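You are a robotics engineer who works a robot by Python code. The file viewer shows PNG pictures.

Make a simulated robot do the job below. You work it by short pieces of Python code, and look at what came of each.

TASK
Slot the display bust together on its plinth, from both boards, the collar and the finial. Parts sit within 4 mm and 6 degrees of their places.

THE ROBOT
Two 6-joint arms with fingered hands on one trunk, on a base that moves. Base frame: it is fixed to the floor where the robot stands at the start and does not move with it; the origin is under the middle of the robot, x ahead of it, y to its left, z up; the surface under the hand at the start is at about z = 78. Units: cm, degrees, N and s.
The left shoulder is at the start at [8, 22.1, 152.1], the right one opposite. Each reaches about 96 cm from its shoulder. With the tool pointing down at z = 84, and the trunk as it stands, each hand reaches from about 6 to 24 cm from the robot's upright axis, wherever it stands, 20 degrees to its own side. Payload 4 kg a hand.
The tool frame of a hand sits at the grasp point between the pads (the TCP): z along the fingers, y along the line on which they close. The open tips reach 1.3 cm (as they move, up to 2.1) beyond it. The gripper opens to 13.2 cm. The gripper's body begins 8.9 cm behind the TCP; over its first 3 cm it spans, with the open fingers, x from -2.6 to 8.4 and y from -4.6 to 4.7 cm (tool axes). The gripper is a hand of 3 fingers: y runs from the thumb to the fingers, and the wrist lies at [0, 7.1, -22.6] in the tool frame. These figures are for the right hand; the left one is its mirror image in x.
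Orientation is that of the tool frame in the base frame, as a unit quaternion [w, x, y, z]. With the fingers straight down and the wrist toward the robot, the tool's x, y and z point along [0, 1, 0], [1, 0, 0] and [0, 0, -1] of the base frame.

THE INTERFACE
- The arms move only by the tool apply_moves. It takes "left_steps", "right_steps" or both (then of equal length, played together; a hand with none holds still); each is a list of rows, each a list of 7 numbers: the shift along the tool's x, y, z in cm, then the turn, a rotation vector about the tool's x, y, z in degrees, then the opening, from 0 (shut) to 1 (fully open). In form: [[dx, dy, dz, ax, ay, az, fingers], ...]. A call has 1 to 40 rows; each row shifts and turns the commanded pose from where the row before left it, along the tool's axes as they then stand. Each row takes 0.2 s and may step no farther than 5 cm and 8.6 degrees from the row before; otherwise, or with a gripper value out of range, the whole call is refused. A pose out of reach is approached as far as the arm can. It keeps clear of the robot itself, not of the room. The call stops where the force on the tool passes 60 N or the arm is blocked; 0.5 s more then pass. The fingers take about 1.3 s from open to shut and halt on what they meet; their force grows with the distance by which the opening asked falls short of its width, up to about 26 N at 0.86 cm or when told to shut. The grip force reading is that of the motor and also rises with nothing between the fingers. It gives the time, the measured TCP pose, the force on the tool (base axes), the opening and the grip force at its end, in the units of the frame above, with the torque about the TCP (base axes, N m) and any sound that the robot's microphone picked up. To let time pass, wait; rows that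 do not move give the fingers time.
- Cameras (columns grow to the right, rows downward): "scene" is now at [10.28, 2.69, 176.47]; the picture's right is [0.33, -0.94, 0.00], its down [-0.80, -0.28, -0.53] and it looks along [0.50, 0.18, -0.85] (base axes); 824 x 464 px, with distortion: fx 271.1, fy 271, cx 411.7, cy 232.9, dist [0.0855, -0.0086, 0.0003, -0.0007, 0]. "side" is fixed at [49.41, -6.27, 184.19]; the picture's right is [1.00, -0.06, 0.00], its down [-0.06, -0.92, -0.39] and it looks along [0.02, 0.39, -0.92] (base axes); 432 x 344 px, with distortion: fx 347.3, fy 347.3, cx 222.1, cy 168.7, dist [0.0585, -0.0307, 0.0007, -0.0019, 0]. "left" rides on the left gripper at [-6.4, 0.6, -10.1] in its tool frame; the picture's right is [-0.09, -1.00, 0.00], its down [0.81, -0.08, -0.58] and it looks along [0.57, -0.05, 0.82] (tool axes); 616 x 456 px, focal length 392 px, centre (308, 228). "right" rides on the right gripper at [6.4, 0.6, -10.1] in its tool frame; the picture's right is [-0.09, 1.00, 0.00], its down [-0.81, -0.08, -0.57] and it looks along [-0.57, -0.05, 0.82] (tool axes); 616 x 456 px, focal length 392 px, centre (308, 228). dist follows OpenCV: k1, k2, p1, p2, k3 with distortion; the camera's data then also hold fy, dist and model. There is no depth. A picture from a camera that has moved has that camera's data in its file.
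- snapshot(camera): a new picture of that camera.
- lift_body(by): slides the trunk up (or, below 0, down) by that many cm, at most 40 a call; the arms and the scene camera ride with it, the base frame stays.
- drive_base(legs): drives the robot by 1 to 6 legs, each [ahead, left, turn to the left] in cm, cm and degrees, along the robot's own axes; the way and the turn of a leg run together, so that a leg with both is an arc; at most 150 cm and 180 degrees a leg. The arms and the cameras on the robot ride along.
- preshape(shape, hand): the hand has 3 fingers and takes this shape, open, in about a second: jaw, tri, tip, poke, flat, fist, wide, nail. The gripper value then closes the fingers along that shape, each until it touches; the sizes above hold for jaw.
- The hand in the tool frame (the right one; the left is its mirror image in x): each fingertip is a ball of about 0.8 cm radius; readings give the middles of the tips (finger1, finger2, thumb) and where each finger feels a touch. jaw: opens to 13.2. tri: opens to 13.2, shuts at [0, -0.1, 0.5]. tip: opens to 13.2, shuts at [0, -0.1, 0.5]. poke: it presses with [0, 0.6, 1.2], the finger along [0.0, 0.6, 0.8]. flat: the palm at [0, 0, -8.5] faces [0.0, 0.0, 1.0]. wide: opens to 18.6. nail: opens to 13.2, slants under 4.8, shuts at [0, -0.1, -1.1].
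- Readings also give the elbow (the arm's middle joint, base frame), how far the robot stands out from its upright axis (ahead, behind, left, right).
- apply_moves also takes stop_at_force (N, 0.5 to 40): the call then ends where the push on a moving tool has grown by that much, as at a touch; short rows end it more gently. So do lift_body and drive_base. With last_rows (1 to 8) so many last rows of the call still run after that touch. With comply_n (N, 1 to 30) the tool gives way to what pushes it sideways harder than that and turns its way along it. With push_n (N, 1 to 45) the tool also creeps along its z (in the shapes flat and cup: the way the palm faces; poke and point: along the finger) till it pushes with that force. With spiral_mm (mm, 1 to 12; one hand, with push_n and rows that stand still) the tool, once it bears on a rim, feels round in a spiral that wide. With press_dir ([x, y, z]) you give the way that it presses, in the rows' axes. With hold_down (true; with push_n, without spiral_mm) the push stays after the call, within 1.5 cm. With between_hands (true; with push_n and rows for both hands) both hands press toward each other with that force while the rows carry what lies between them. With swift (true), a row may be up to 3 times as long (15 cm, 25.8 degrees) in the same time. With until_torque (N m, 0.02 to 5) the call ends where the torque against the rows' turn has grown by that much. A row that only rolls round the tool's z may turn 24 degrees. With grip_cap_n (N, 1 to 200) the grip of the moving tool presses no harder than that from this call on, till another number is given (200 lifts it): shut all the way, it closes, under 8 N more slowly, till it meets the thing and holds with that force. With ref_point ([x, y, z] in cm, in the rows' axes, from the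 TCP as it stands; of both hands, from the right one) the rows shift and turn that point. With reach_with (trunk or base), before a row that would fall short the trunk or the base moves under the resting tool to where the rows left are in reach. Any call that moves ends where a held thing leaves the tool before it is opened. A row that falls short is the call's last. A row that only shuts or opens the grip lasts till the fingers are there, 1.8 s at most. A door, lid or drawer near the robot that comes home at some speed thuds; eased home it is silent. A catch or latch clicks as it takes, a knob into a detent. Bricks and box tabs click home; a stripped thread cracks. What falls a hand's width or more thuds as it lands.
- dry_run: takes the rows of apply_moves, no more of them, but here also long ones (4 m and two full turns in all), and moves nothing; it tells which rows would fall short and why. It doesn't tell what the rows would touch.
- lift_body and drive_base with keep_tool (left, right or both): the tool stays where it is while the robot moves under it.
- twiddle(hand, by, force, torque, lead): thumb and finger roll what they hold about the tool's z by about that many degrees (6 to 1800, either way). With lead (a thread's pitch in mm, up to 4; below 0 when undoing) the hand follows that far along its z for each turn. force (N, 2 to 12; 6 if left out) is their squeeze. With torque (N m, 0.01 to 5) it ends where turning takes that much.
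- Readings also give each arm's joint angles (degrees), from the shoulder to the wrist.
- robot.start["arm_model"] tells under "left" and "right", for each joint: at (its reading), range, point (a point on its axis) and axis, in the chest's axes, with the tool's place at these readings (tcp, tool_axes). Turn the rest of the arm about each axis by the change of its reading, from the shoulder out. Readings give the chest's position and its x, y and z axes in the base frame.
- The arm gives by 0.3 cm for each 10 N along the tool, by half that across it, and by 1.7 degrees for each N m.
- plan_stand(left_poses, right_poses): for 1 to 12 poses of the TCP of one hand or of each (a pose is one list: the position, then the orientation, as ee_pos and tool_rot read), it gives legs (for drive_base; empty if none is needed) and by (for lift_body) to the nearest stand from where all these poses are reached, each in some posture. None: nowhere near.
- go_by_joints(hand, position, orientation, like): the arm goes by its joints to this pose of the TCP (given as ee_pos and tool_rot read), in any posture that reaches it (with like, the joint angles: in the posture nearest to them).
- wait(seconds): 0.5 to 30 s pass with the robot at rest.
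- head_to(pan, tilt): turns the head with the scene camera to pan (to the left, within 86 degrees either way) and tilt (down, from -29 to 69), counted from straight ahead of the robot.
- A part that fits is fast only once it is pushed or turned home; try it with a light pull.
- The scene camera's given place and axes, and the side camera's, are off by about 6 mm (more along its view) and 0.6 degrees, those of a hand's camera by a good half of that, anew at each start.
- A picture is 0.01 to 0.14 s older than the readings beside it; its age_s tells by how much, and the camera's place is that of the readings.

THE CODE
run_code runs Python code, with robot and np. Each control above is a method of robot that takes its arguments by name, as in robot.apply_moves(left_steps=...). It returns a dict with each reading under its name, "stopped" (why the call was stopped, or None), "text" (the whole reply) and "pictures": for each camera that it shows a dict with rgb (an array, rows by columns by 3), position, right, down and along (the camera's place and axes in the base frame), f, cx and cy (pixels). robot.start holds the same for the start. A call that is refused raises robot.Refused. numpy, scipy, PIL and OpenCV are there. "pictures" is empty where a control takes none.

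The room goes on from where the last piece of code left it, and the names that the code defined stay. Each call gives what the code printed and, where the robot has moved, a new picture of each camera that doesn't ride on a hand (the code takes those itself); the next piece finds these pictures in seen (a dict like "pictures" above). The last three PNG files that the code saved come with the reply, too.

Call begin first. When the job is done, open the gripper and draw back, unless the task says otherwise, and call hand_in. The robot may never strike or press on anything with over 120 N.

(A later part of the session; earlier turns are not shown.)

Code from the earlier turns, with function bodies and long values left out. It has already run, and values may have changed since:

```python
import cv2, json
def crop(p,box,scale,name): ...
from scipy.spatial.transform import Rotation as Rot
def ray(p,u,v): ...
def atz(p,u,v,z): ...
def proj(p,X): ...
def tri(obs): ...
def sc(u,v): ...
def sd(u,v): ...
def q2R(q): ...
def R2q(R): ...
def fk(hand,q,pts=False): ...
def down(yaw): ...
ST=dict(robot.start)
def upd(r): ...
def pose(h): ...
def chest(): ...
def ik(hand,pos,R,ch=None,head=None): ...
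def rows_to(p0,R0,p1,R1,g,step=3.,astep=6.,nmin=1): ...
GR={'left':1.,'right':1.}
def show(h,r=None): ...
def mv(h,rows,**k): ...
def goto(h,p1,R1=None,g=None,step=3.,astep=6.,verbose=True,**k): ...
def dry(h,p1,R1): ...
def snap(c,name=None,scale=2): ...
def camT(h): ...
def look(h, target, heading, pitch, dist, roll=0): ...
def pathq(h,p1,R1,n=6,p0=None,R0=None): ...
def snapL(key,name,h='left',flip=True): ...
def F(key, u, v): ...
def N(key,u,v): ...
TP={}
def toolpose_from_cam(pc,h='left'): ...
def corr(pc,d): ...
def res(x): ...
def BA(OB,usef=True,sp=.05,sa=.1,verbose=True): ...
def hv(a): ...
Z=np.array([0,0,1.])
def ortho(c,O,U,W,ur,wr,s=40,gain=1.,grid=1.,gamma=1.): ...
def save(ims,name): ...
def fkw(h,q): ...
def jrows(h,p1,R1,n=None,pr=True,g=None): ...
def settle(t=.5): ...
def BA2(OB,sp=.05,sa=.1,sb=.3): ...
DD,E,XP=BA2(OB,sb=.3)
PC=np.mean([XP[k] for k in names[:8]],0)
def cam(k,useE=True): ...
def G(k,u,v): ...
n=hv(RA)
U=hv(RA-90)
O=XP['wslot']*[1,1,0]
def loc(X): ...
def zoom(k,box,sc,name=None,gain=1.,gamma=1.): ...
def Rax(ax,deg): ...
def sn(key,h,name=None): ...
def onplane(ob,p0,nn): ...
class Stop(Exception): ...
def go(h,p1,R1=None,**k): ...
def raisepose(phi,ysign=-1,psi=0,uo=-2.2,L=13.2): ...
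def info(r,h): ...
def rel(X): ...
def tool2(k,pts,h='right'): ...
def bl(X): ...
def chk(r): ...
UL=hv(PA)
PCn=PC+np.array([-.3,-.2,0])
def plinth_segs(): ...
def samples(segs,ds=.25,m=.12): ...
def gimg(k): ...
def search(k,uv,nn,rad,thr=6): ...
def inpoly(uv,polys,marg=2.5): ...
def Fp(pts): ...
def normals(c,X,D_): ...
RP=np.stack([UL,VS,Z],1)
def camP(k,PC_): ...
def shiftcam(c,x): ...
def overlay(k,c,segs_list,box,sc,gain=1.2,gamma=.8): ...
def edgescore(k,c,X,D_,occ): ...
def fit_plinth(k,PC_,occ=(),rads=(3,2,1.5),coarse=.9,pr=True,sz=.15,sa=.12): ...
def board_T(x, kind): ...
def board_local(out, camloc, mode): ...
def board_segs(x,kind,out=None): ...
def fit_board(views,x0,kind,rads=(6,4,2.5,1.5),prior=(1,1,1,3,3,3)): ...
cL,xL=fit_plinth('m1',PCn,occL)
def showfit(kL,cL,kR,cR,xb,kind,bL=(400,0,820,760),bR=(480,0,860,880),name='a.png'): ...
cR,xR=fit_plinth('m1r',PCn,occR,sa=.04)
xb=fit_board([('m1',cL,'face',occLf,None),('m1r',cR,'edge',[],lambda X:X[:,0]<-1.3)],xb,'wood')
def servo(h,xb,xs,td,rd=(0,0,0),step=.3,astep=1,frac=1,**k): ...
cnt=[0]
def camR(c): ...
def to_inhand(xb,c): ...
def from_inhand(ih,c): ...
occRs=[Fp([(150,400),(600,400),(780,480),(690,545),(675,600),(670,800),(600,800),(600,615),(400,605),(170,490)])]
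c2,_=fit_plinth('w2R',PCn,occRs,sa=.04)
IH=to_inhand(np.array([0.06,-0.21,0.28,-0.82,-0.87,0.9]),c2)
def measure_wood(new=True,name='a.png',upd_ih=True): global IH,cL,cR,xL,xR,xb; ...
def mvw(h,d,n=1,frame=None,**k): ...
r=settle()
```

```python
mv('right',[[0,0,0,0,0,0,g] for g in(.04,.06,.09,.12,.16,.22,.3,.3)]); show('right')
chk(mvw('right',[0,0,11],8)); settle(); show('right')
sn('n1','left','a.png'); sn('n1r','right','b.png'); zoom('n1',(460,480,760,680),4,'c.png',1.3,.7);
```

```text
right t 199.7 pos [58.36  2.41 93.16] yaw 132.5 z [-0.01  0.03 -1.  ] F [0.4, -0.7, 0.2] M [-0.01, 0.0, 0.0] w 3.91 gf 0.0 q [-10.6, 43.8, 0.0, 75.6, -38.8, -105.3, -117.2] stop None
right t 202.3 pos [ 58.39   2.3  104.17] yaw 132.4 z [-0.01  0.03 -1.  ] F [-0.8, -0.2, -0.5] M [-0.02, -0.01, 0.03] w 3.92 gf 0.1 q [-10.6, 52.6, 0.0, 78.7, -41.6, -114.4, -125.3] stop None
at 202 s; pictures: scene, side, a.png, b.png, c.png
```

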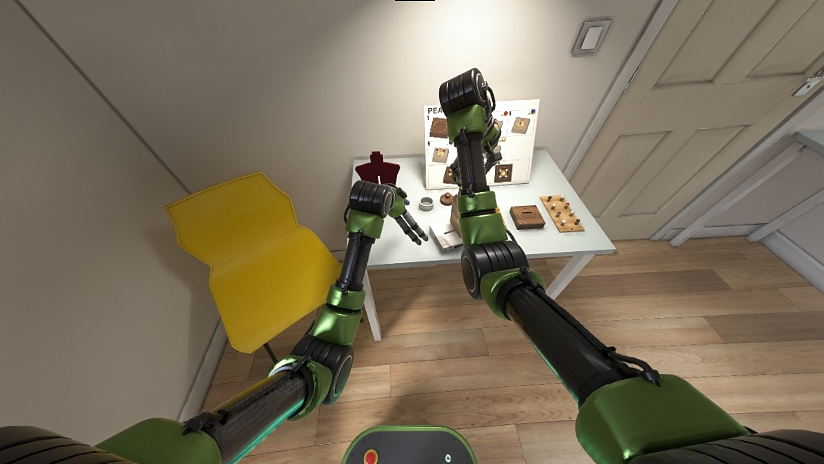

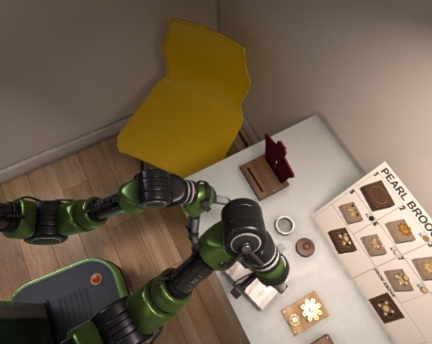

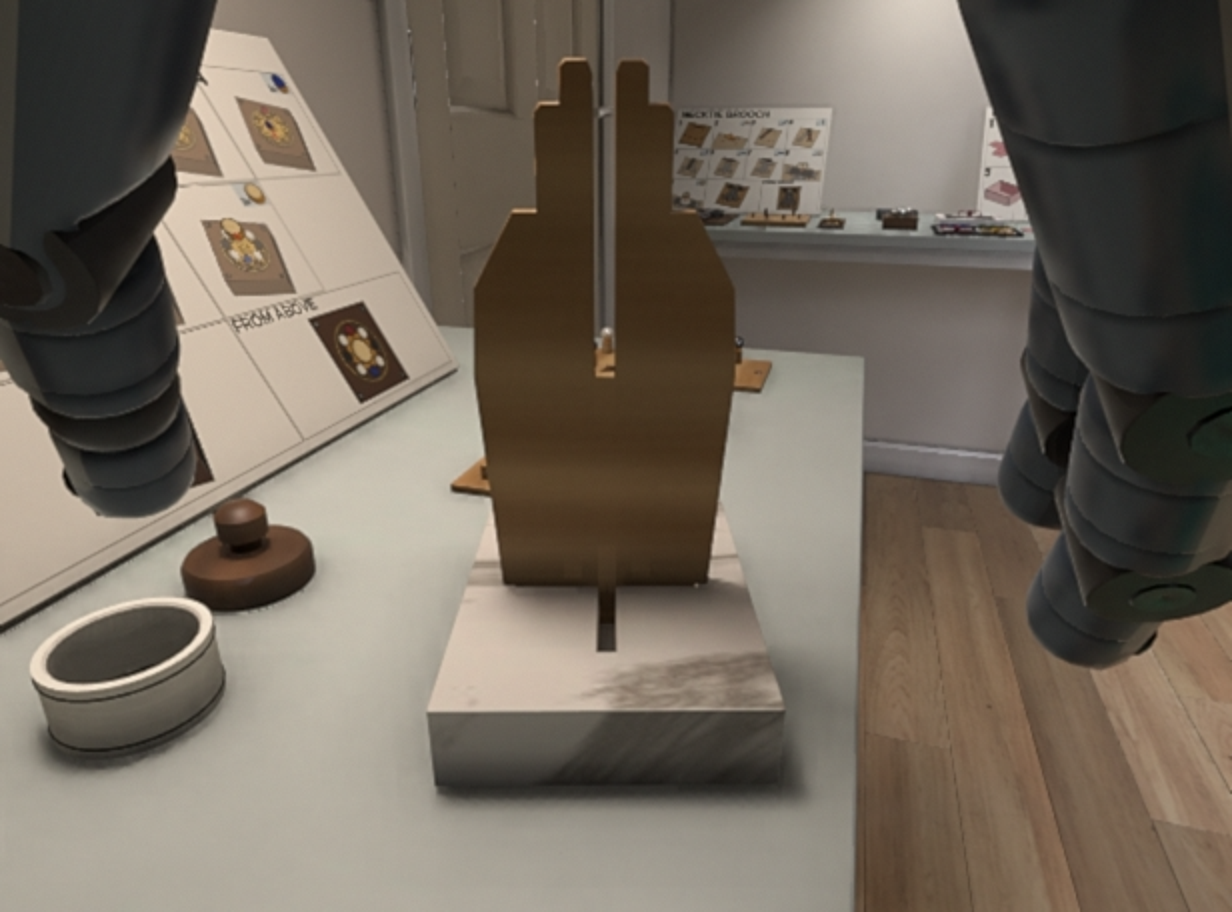

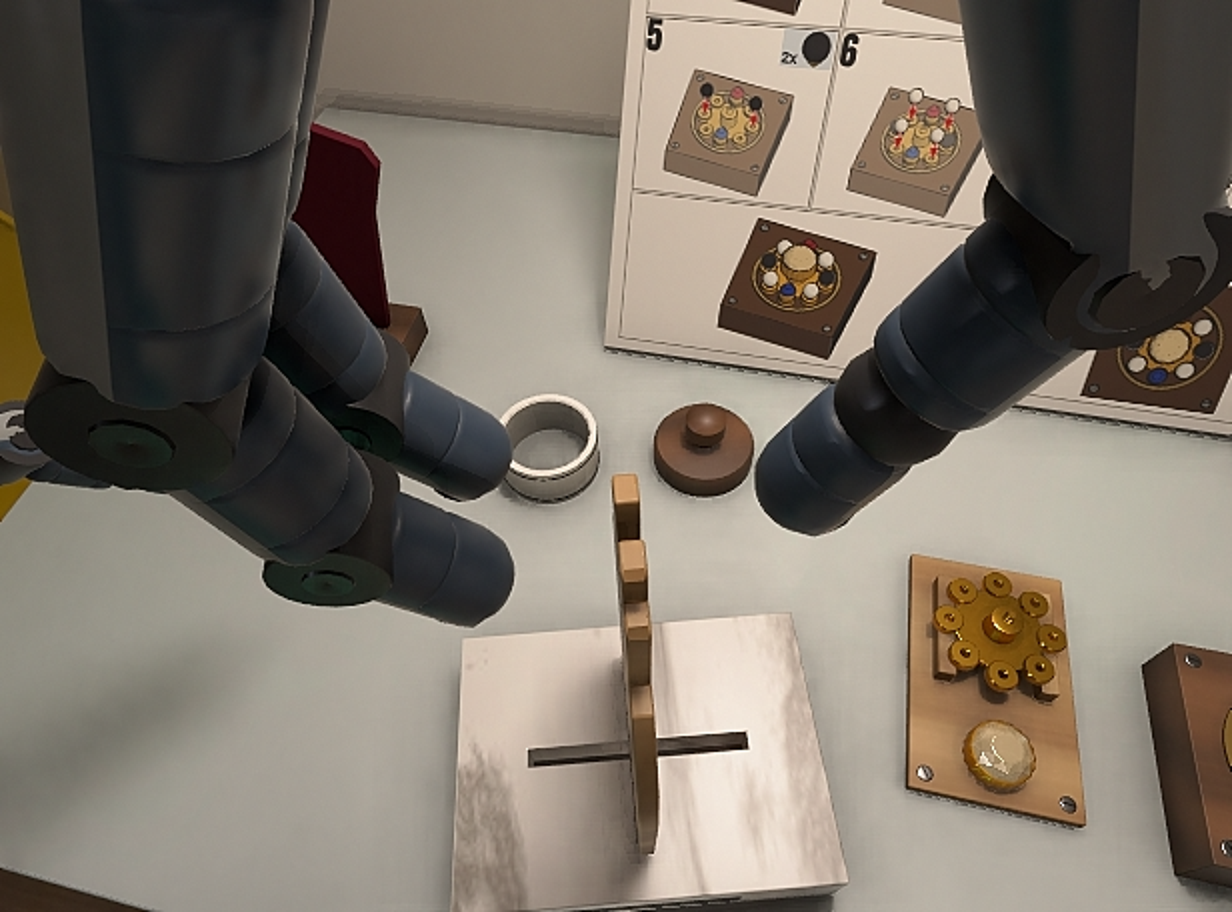

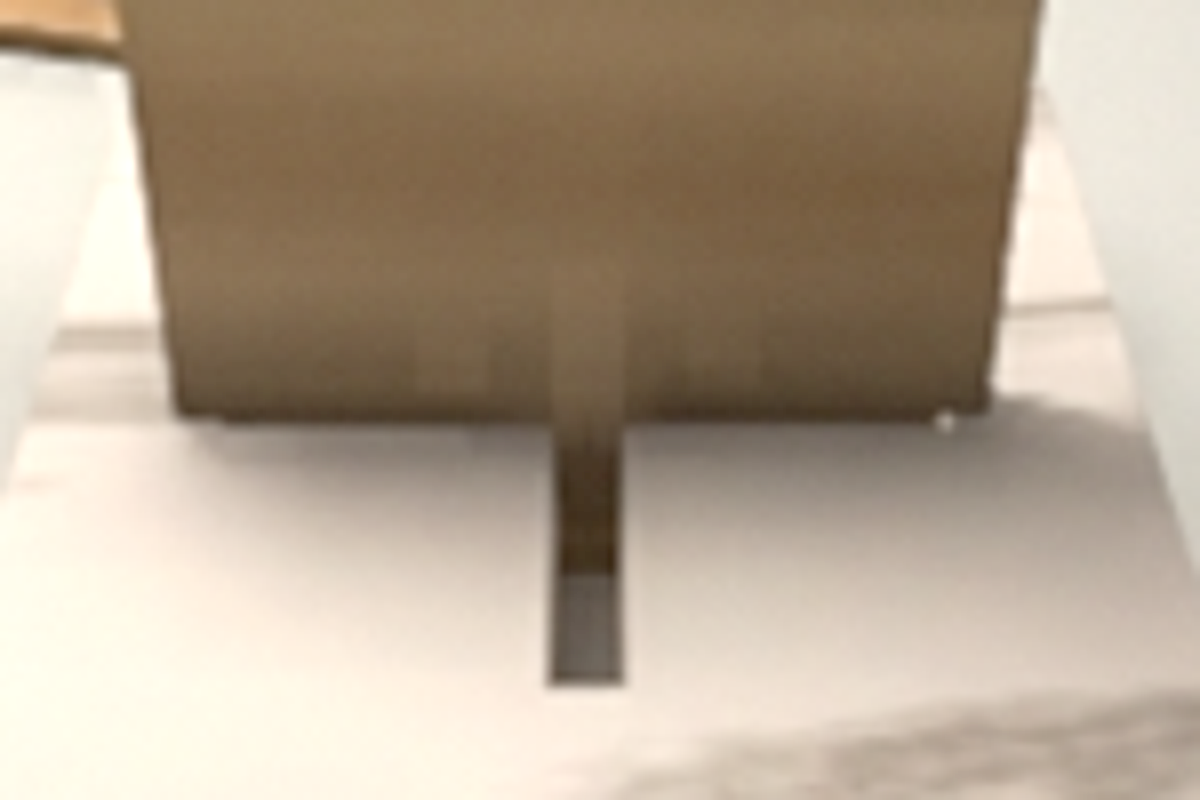

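```python
go('right',[52,-12,104],down(140),g=1)
go('left',[44,28,100],down(-140))
c_=np.array([7.4,2.1,147.]); hd=19.6
for a_ in [(41,15,38),(41,25,36),(55,15,36)]:
    p,R=look('right',PC+Z*13,*a_,180); q=ik('right',p,R,c_,hd); print(a_,p,R[:,2],None if q is None else q.round(0),'wrist',p+R@[0,7.1,-22.6])
for z in(92,103,113):
    p=PC*[1,1,0]-UL*3.7+Z*z; R=down(221.3); q=ik('left',p,R,c_,hd); pts=fk('left',q,True)[2]; Rz=Rax(Z,hd); print(z,q.round(0),'elbow',Rz@pts[3]+c_,'wrist',Rz@pts[5]+c_)
for z in(91,104):
    print(ik('left',O+n*7.7-U*3.7+Z*z,down(204.2),c_,hd))
for h in('left','right'): print(h,ik(h,*pose(h),c_,hd))
```

```text
right t 203.3 pos [ 57.    -0.73 104.1 ] yaw 134.1 z [-0.01  0.02 -1.  ] F [0.2, -0.6, -1.8] M [-0.02, -0.01, -0.02] w 12.88 gf 0.0 q [-8.8, 48.9, 0.0, 86.5, -41.8, -115.6, -130.8] stop None
left t 205.3 pos [43.94 28.18 99.95] yaw -140.2 z [ 0. -0. -1.] F [0.0, 0.7, -0.8] M [-0.02, 0.02, 0.02] w 13.16 gf 0.0 q [-13.6, 37.9, 0.0, 100.0, -21.4, -102.0, -157.3] stop None
(41, 15, 38) [ 40.71 -12.77 100.44] [ 0.48  0.42 -0.77] [  40.  -60.    0.  144.   19.  -29. -153.] wrist [ 24.74 -17.3  117.34]
(41, 25, 36) [ 43.2  -10.6  103.91] [ 0.38  0.33 -0.87] None wrist [ 29.62 -13.06 123.16]
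(55, 15, 36) [ 46.4  -15.33  99.92] [ 0.37  0.53 -0.77] [ 56. -42.   0. 139.  41. -56. 178.] wrist [ 32.01 -23.6  116.83]
92 [ -47.   20.    0.   79.  -37.  -84. -112.] elbow [ 21.65  17.8  113.06] wrist [ 52.15   1.93 114.57]
103 [ -47.   23.    0.   93.  -37.  -97. -122.] elbow [ 23.39  16.91 114.06] wrist [ 52.15   1.93 125.57]
113 [ -47.   30.    0.  100.  -39. -108. -131.] elbow [ 26.77  15.16 116.46] wrist [ 52.15   1.93 135.57]
[  -8.06   27.53    0.     65.22   -9.91  -54.01 -164.3 ]
[  -8.03   30.14    0.     82.86   -8.32  -74.02 -167.88]
left [ -22.46   -6.62    0.    125.29  -25.62  -87.41 -143.33]
right [ -14.36    4.19    0.    121.61  -41.36 -111.52 -120.73]
at 205 s; pictures: scene, side
```

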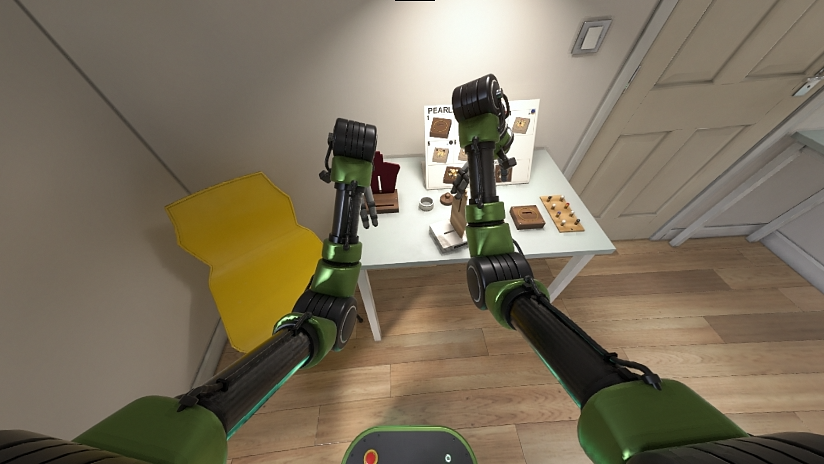

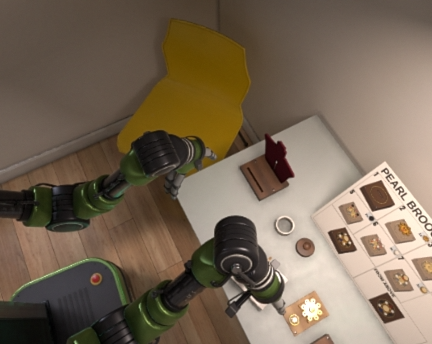

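```python
for back,cz in [(8,140),(8,144),(11,140),(13,138)]:
    c_=np.array([7.4,2.1,cz])-hv(19.6)*back; print('---',back,cz)
    for a_ in [(41,15,36),(41,22,34)]:
        p,R=look('right',PC+Z*13,*a_,180); q=ik('right',p,R,c_,hd); print(' R',a_,p,None if q is None else q.round(0))
    for p,y in [(PC*[1,1,0]-UL*3.7+Z*92,221.3),(PC*[1,1,0]-UL*3.7+Z*113,221.3),(O+n*7.7-U*3.7+Z*91,204.2),(O+n*7.7-U*3.7+Z*104,204.2)]:
        q=ik('left',p,down(y),c_,hd); print(' L',p,None if q is None else q.round(0))
```

```text
--- 8 140
 R (41, 15, 36) [ 42.17 -11.5   99.92] None
 R (41, 22, 34) [ 44.24  -9.7  101.99] None
 L [57.46  6.6  92.  ] [ -41.   30.    0.   74.  -35.  -85. -120.]
 L [ 57.46   6.6  113.  ] [ -41.   43.    0.   89.  -37. -107. -136.]
 L [67.65 39.2  91.  ] [  -7.   44.    0.   49.   -9.  -54. -166.]
 L [ 67.65  39.2  104.  ] [  -7.   47.    0.   65.   -8.  -73. -169.]
--- 8 144
 R (41, 15, 36) [ 42.17 -11.5   99.92] [   5.  -42.    0.  144.  -25.  -50. -100.]
 R (41, 22, 34) [ 44.24  -9.7  101.99] [  -2.  -31.    0.  145.  -29.  -70. -103.]
 L [57.46  6.6  92.  ] [ -41.   30.    0.   68.  -35.  -80. -116.]
 L [ 57.46   6.6  113.  ] [ -41.   40.    0.   88.  -36. -104. -133.]
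 L [67.65 39.2  91.  ] [  -7.   45.    0.   40.  -10.  -46. -164.]
 L [ 67.65  39.2  104.  ] [  -7.   45.    0.   62.   -8.  -68. -168.]
--- 11 140
 R (41, 15, 36) [ 42.17 -11.5   99.92] [   4.  -34.    0.  147.  -23.  -61. -104.]
 R (41, 22, 34) [ 44.24  -9.7  101.99] None
 L [57.46  6.6  92.  ] [ -39.   35.    0.   67.  -34.  -81. -120.]
 L [ 57.46   6.6  113.  ] [ -39.   46.    0.   83.  -35. -104. -136.]
 L [67.65 39.2  91.  ] [  -7.   53.    0.   31.  -10.  -45. -164.]
 L [ 67.65  39.2  104.  ] [  -7.   53.    0.   54.   -8.  -67. -168.]
--- 13 138
 R (41, 15, 36) [ 42.17 -11.5   99.92] None
 R (41, 22, 34) [ 44.24  -9.7  101.99] [  -2.  -16.    0.  147.  -27.  -85. -112.]
 L [57.46  6.6  92.  ] [ -38.   38.    0.   65.  -34.  -81. -122.]
 L [ 57.46   6.6  113.  ] [ -38.   50.    0.   79.  -35. -103. -136.]
 L [67.65 39.2  91.  ] None
 L [ 67.65  39.2  104.  ] [  -6.   58.    0.   46.   -8.  -65. -168.]
at 205 s; pictures: none, as the robot has not moved
```

```python
chk(upd(robot.lift_body(by=18.7))); chk(upd(robot.drive_base(legs=[[15,0,0]]))); print(ST['chest position'],ST['robot x, y, heading']); show('left'); show('right')
pR,RR_=look('right',PC+Z*12,44,17,35,180); print(pR,ik('right',pR,RR_))
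rows=jrows('right',pR,RR_); print(len(rows)); print(robot.dry_run(right_steps=rows)['text'])
```

```text
[1.02, -0.28, 145.88] [0.39, -0.26, 19.8]
left t 210.7 pos [ 57.83  33.31 118.58] yaw -139.9 z [-0.  0. -1.] F [1.1, -0.6, -0.1] M [0.0, 0.01, -0.01] w 13.16 gf 0.1 q [-13.8, 37.8, 0.0, 100.2, -21.6, -102.0, -157.4] stop None
right t 210.7 pos [ 71.18   4.66 122.86] yaw 134.2 z [-0.01  0.02 -1.  ] F [-0.2, 0.9, -0.4] M [-0.02, -0.01, 0.01] w 13.2 gf 0.0 q [-8.8, 48.9, 0.0, 86.6, -41.9, -115.7, -130.8] stop None
[ 43.84 -11.59  99.45] [  10.48  -40.26    0.    139.92  -18.51  -47.04 -109.6 ]
[ 69.96  -0.9  110.47] [ 0.11  0.06 -0.99]
[ 64.82  -5.84 101.58] [ 0.21  0.14 -0.97]
[57.   -9.4  97.09] [ 0.3   0.25 -0.92]
[ 48.12 -11.26  97.46] [ 0.4   0.37 -0.84]
[ 43.84 -11.59  99.45] [ 0.44  0.43 -0.79]
18
right hand would fall short: row 18 (row 18: the arm would meet the robot's body; short by 1.3 cm and 2.0 degrees; the last pose is in reach with the trunk moved by 10.0 cm; with reach_with the robot looks for a place from which the rows are in reach)
right fingertips at the last pose, as now bent (base frame): [[38.0, -7.2, 97.8], [39.2, -5.7, 99.3], [49.7, -16.4, 99.5]]
at 211 s; pictures: scene, side
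```

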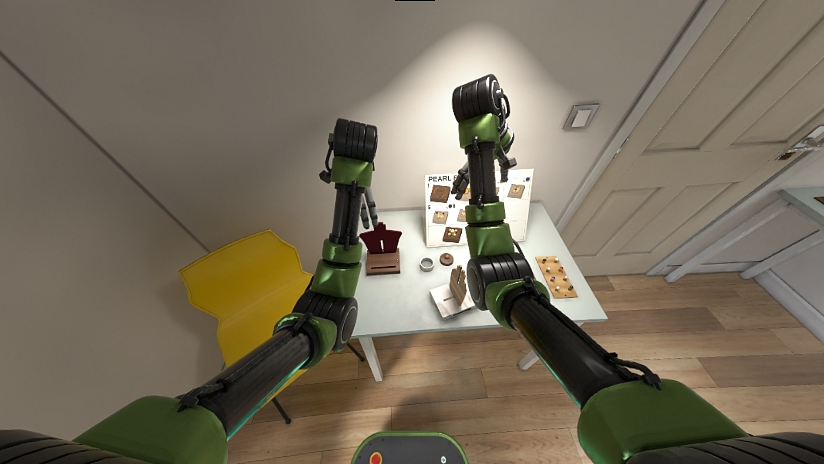

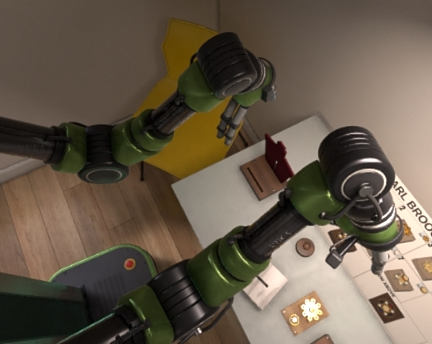

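```python
pR,RR_=look('right',PC+Z*12,46,24,34,180); print(pR,ik('right',pR,RR_))
w1=np.array([62,-16,114.])
pathq('right',w1,RR_,4); pathq('right',pR,RR_,3,p0=w1,R0=RR_)
p0,R0=pose('right'); rows=rows_to(p0,R0,w1,RR_,1,3,6)+rows_to(w1,RR_,pR,RR_,1,3,6)
t=robot.dry_run(right_steps=rows)['text']; print(t)
if 'every row' in t:
    chk(mv('right',rows)); settle(); show('right'); sn('o1','right','a.png')
```

```text
[ 45.67 -10.81 101.71] [   6.19  -31.56    0.    142.61  -19.74  -63.71 -115.08]
0.00 [  -9.   49.    0.   85.  -42. -115. -130.]
0.25 [  -4.   38.    0.  103.  -37. -113. -132.]
0.50 [   2.   27.    0.  117.  -29. -108. -132.]
0.75 [  11.   17.    0.  128.  -19. -100. -132.]
1.00 [  22.    7.    0.  134.   -6.  -89. -134.]
0.00 [  22.    7.    0.  134.   -6.  -89. -134.]
0.33 [  19.   -6.    0.  139.   -8.  -83. -131.]
0.67 [  14.  -19.    0.  142.  -12.  -74. -126.]
1.00 [   6.  -32.    0.  143.  -20.  -64. -115.]
every row is in reach
right fingertips at the last pose, as now bent (base frame): [[39.5, -6.7, 100.3], [40.8, -5.1, 101.5], [51.7, -15.5, 101.7]]
right t 215.2 pos [ 45.78 -10.62 101.8 ] yaw 140.4 z [ 0.36  0.37 -0.86] F [0.6, 1.1, -0.6] M [0.01, 0.0, -0.02] w 13.2 gf 0.0 q [6.2, -31.4, 0.0, 142.8, -19.8, -63.9, -115.0] stop None
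at 215 s; pictures: scene, side, a.png
```

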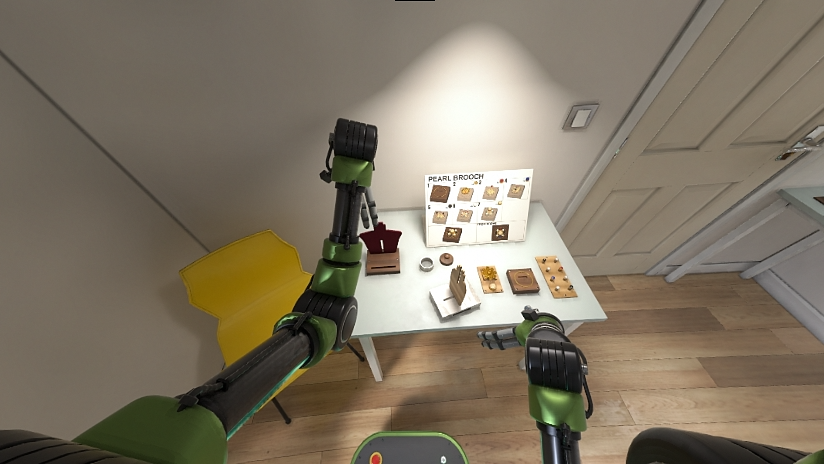

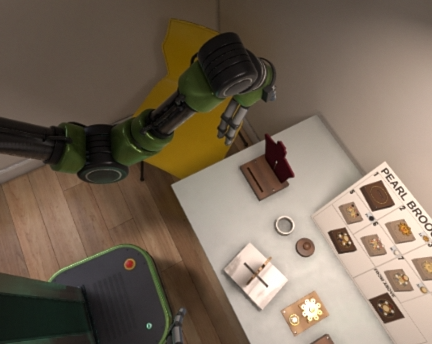

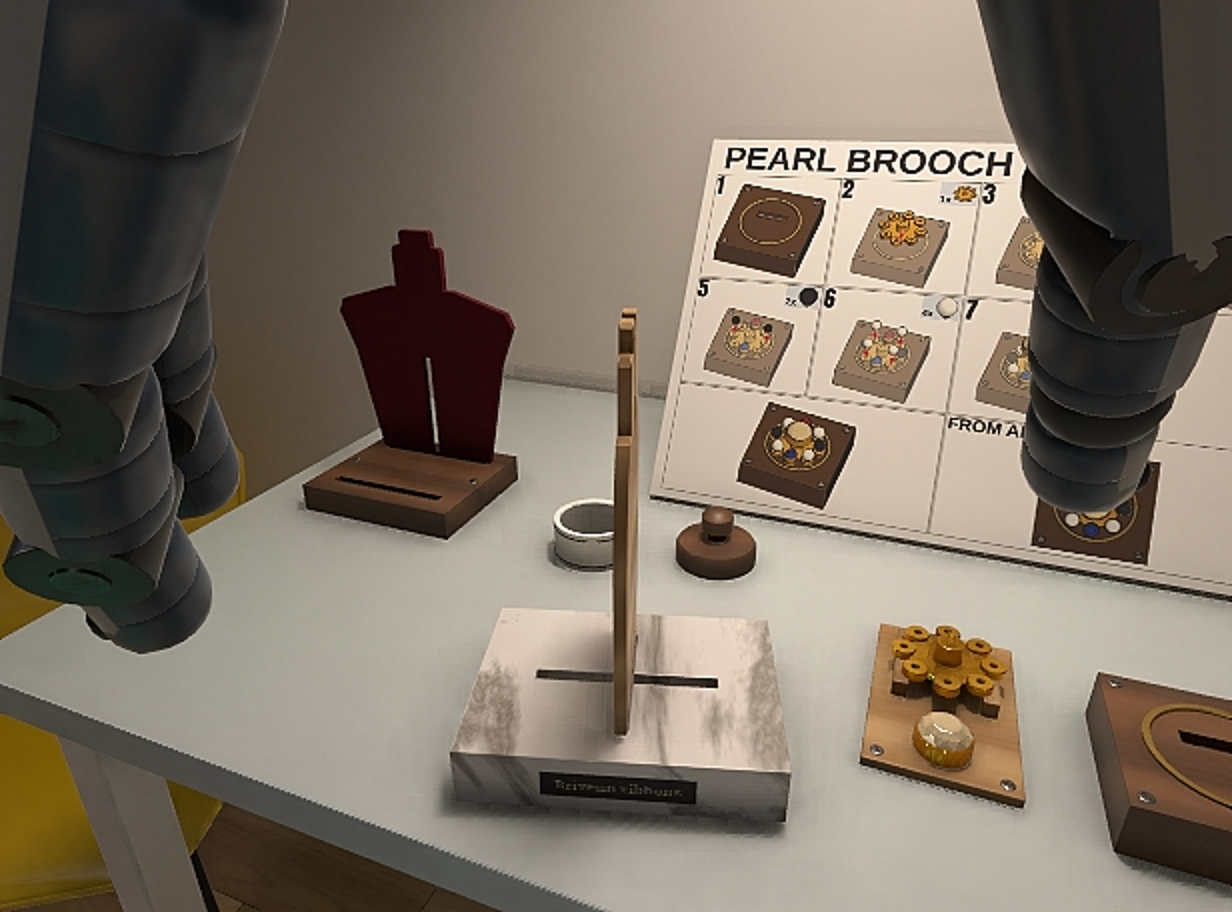

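```python
def go(h,p1,R1=None,tol=.8,**k):
    r=goto(h,p1,R1,**k)
    if r['stopped']: raise Stop(r['stopped'])
    if np.linalg.norm(pose(h)[0]-p1)>tol: raise Stop('fell short')
    return r
RED0=O+n*7.68+np.array([-.15,-.2,0])
go('left',RED0-U*8+Z*105,down(204.2)); settle(); sn('s1','left','a.png')
go('left',RED0-U*3.7+Z*102,down(204.2),g=.3); settle(); settle(); sn('s2','left','b.png')
```

```text
left t 217.2 pos [ 65.89  42.85 104.94] yaw -155.7 z [ 0.  0. -1.] F [0.7, 0.1, 1.0] M [-0.01, 0.01, 0.02] w 13.16 gf 0.0 q [-3.9, 40.5, 0.0, 69.0, -5.7, -69.7, -171.6] stop None
left t 218.7 pos [ 67.51  39.05 102.02] yaw -156.0 z [-0.01 -0.01 -1.  ] F [0.2, -0.3, 0.3] M [0.02, 0.0, -0.01] w 7.75 gf 0.0 q [-7.7, 41.0, 0.0, 63.3, -8.3, -65.4, -167.5] stop None
at 220 s; pictures: scene, side, a.png, b.png
```

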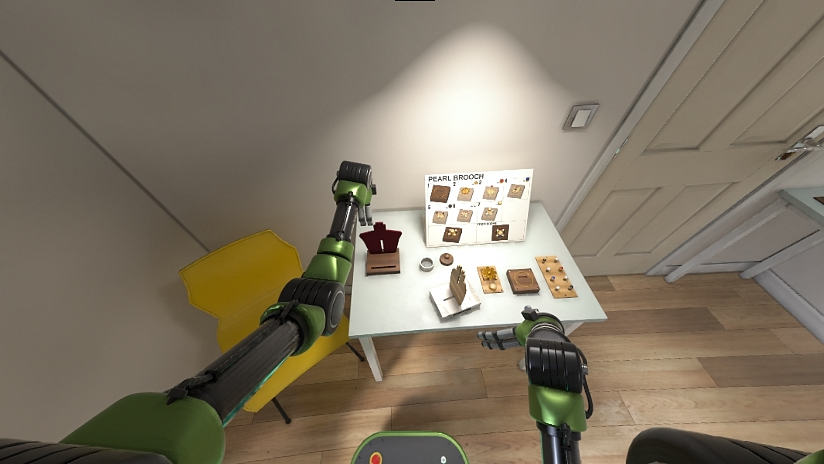

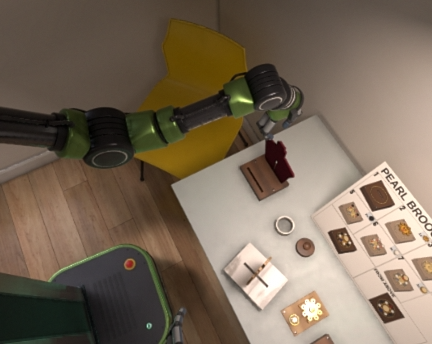

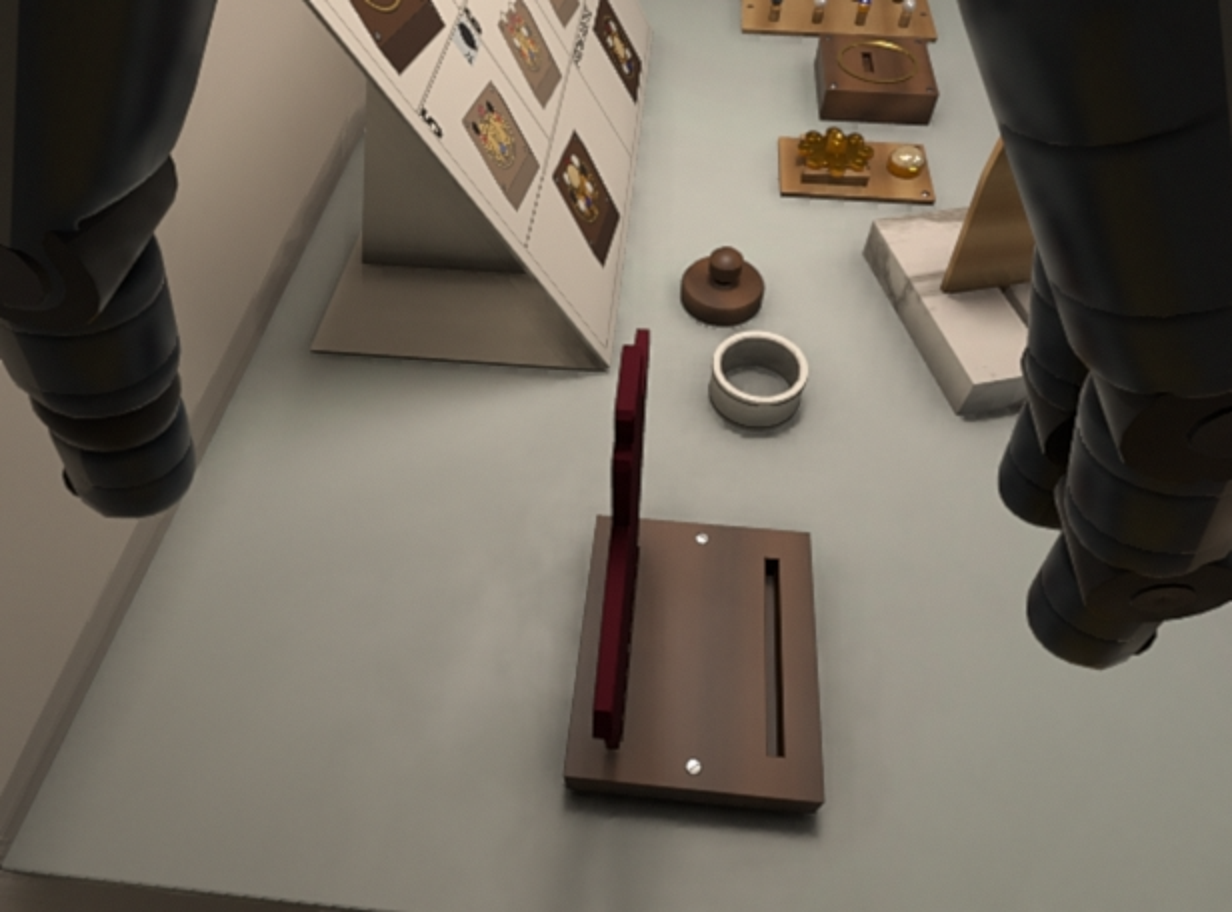

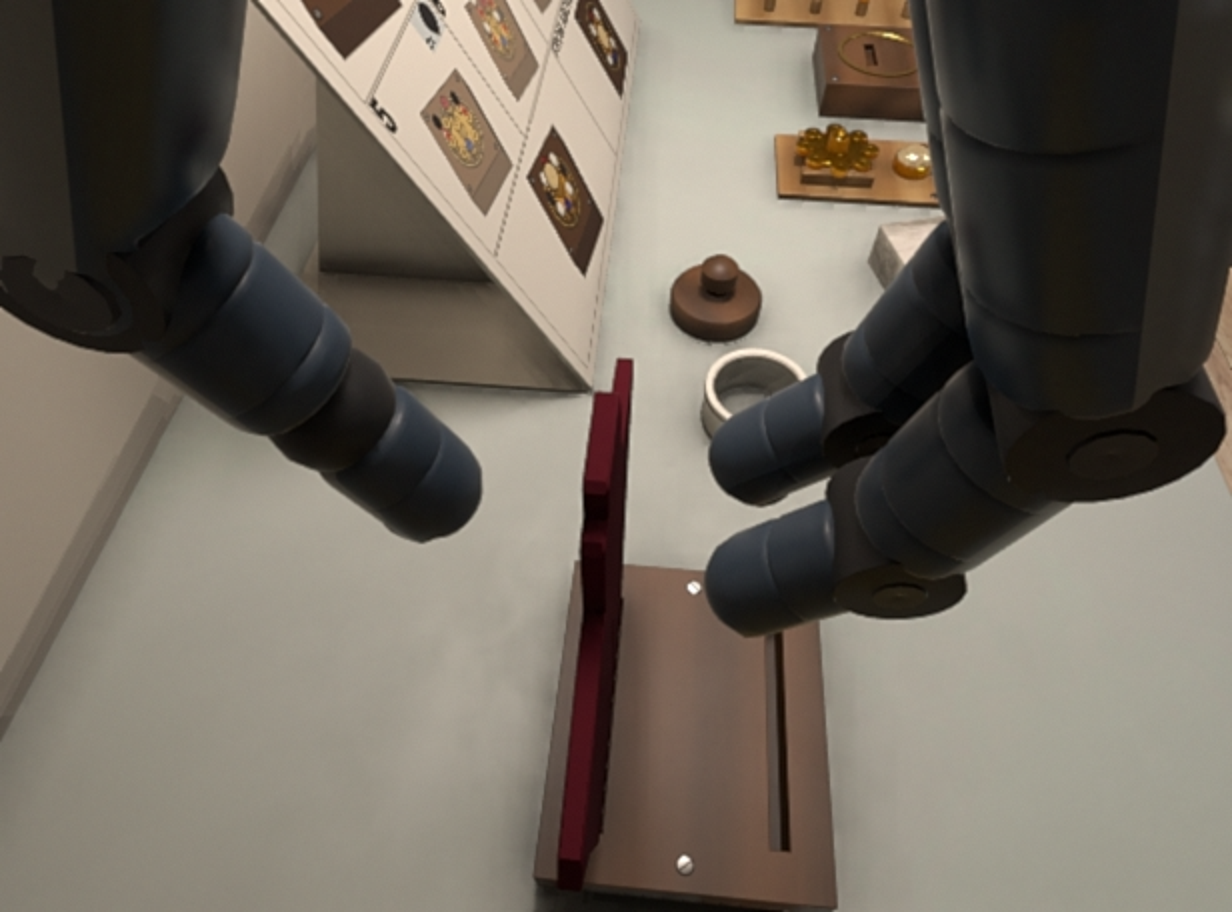

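```python
def locr(X): return np.array([(X-RED0)@U,(X-RED0)@n,X[2]])
for nm,a_,b_ in [('scR',(701,538),(693,587)),('scL',(693,766),(684,864))]:
    print(nm,locr(atz(*G('s1',*a_),80.3)),locr(atz(*G('s2',*b_),80.3)),locr(XP[nm]))
for k,uv,z in [('s1',(622,346),98.35),('s1',(641,347),98.35),('s1',(616,412),98.35),('s1',(635,414),98.35),('s1',(637,329),92.65),('s1',(650,330),92.65),('s1',(595,709),92.65),('s1',(614,711),92.65),
 ('s2',(594,392),98.35),('s2',(617,393),98.35),('s2',(585,478),98.35),('s2',(610,480),98.35),('s2',(617,359),92.65),('s2',(633,359),92.65),('s2',(559,855),92.65),('s2',(584,857),92.65)]:
    print(k,uv,locr(atz(*G(k,*uv),z)))
print(locr(pose('left')[0]))
```

```text
scR [ 5.51 -3.46 80.3 ] [ 5.58 -3.24 80.3 ] [ 5.48 -3.29 80.29]
scL [-5.57 -3.48 80.3 ] [-5.56 -3.26 80.3 ] [-5.7  -3.3  80.26]
s1 (622, 346) [ 1.33  0.3  98.35]
s1 (641, 347) [ 1.34 -0.25 98.35]
s1 (616, 412) [-1.12  0.24 98.35]
s1 (635, 414) [-1.14 -0.28 98.35]
s1 (637, 329) [ 7.65  0.24 92.65]
s1 (650, 330) [ 7.65 -0.27 92.65]
s1 (595, 709) [-7.4   0.23 92.65]
s1 (614, 711) [-7.41 -0.31 92.65]
s2 (594, 392) [ 1.46  0.5  98.35]
s2 (617, 393) [ 1.48 -0.03 98.35]
s2 (585, 478) [-0.93  0.45 98.35]
s2 (610, 480) [-0.93 -0.09 98.35]
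s2 (617, 359) [ 7.7   0.46 92.65]
s2 (633, 359) [ 7.76 -0.07 92.65]
s2 (559, 855) [-7.39  0.46 92.65]
s2 (584, 857) [-7.38 -0.11 92.65]
[ -3.73   0.04 102.02]
at 220 s; pictures: none, as the robot has not moved
```

```python
chk(mvw('left',n*.15+U*.1,1,frame='w'))
chk(mvw('left',-Z*5,4,frame='w'))
chk(mvw('left',-Z*5.8,8,frame='w',stop_at_force=4)); settle(); show('left'); print(locr(pose('left')[0]))
sn('s3','left','a.png'); sn('s3r','right'); zoom('s3r',(280,60,600,540),2.2,'b.png',1.5,.7)
for k,uv,z in []: pass
```

```text
left t 225.1 pos [67.92 38.73 91.23] yaw -156.0 z [-0.01 -0.01 -1.  ] F [-0.1, 0.3, 0.6] M [0.01, 0.0, 0.04] w 4.04 gf 0.0 q [-8.1, 43.0, 0.0, 41.5, -10.8, -45.8, -163.1] stop None
[-3.28  0.29 91.23]
at 225 s; pictures: scene, side, a.png, b.png
```

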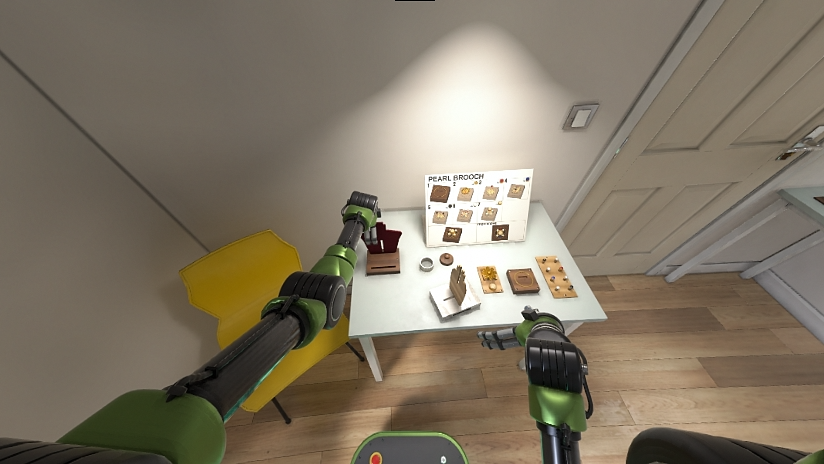

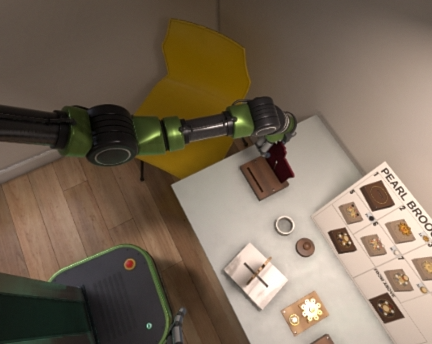

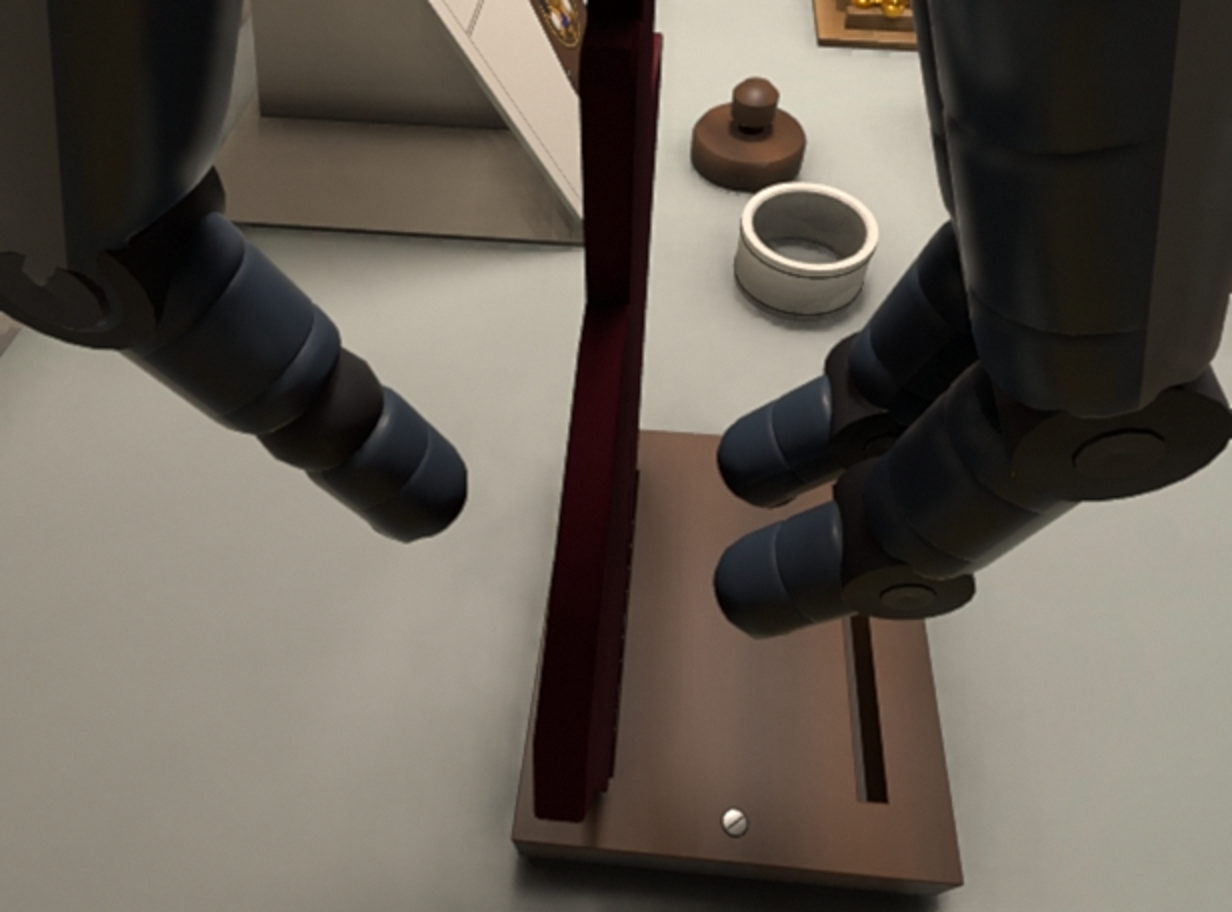

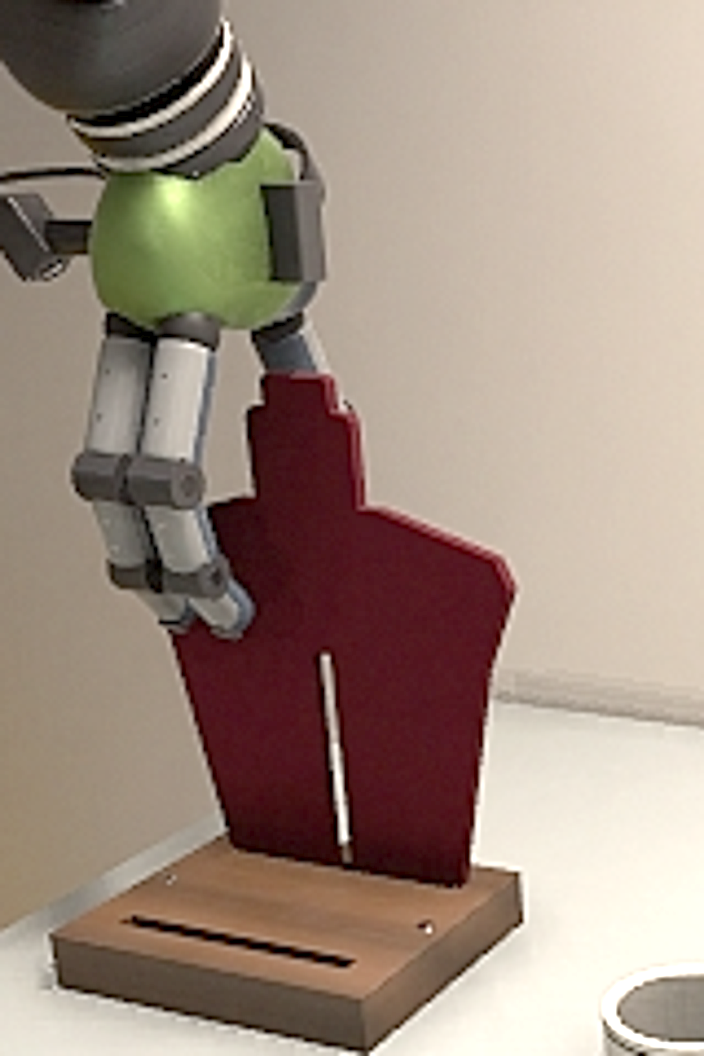

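```python
r=mv('left',[[0,0,0,0,0,0,g] for g in(.25,.2,.16,.13,.1,.08,.06,.04,0,0)],grip_cap_n=17); r=settle(); show('left'); info(r,'left')
sn('s4','left')
chk(mvw('left',Z*2.8,10,frame='w',stop_at_force=6)); r=settle(); show('left'); info(r,'left')
sn('s5','left'); sn('s5r','right')
r=settle(4); info(r,'left'); sn('s6','left','a.png'); sn('s6r','right')
save([zoom(k,(280,60,600,540),1.8,None,1.5,.7) for k in('s5r','s6r')],'b.png')
save([zoom(k,(480,0,720,900),1.2,None,1.5,.7) for k in('s3','s4','s5','s6')],'c.png')
```

```text
left t 229.6 pos [67.92 38.73 91.21] yaw -156.0 z [-0.01 -0.01 -1.  ] F [-0.2, -0.1, -0.7] M [0.01, 0.03, 0.01] w 0.99 gf 17.4 q [-8.0, 43.0, 0.0, 41.4, -10.8, -45.9, -163.1] stop None
['left_mean force: [-0.25, -0.14, 0.55]', 'left_fingertips: [[-1.17, 0.96, 0.44], [1.24, 0.87, 0.37], [-0.01, -0.98, 0.18]]', 'left_touch: [[-1.21, 0.45, 0.4], [1.24, 0.44, 0.37], [0.02, -0.23, 0.23]]'] []
left t 232.6 pos [67.62 38.94 93.92] yaw -156.0 z [-0.01 -0.01 -1.  ] F [0.2, -0.7, -1.1] M [-0.01, 0.0, -0.02] w 0.85 gf 16.5 q [-7.9, 41.2, 0.0, 49.4, -9.7, -51.9, -164.8] stop None
['left_mean force: [-0.07, -0.33, -0.62]', 'left_fingertips: [[-1.17, 0.96, 0.44], [1.24, 0.87, 0.37], [-0.01, -0.98, 0.18]]', 'left_touch: [[-1.1, 0.4, 0.4], [1.17, 0.34, 0.43], [0.02, -0.32, 0.11]]'] []
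['left_mean force: [-0.04, -0.01, -0.67]', 'left_fingertips: [[-1.17, 0.96, 0.44], [1.24, 0.87, 0.37], [0.01, -0.9, 0.34]]', 'left_touch: [[-1.09, 0.34, 0.35], [1.2, 0.25, 0.34], [0.01, -0.28, 0.27]]'] []
at 237 s; pictures: scene, side, a.png, b.png, c.png
```

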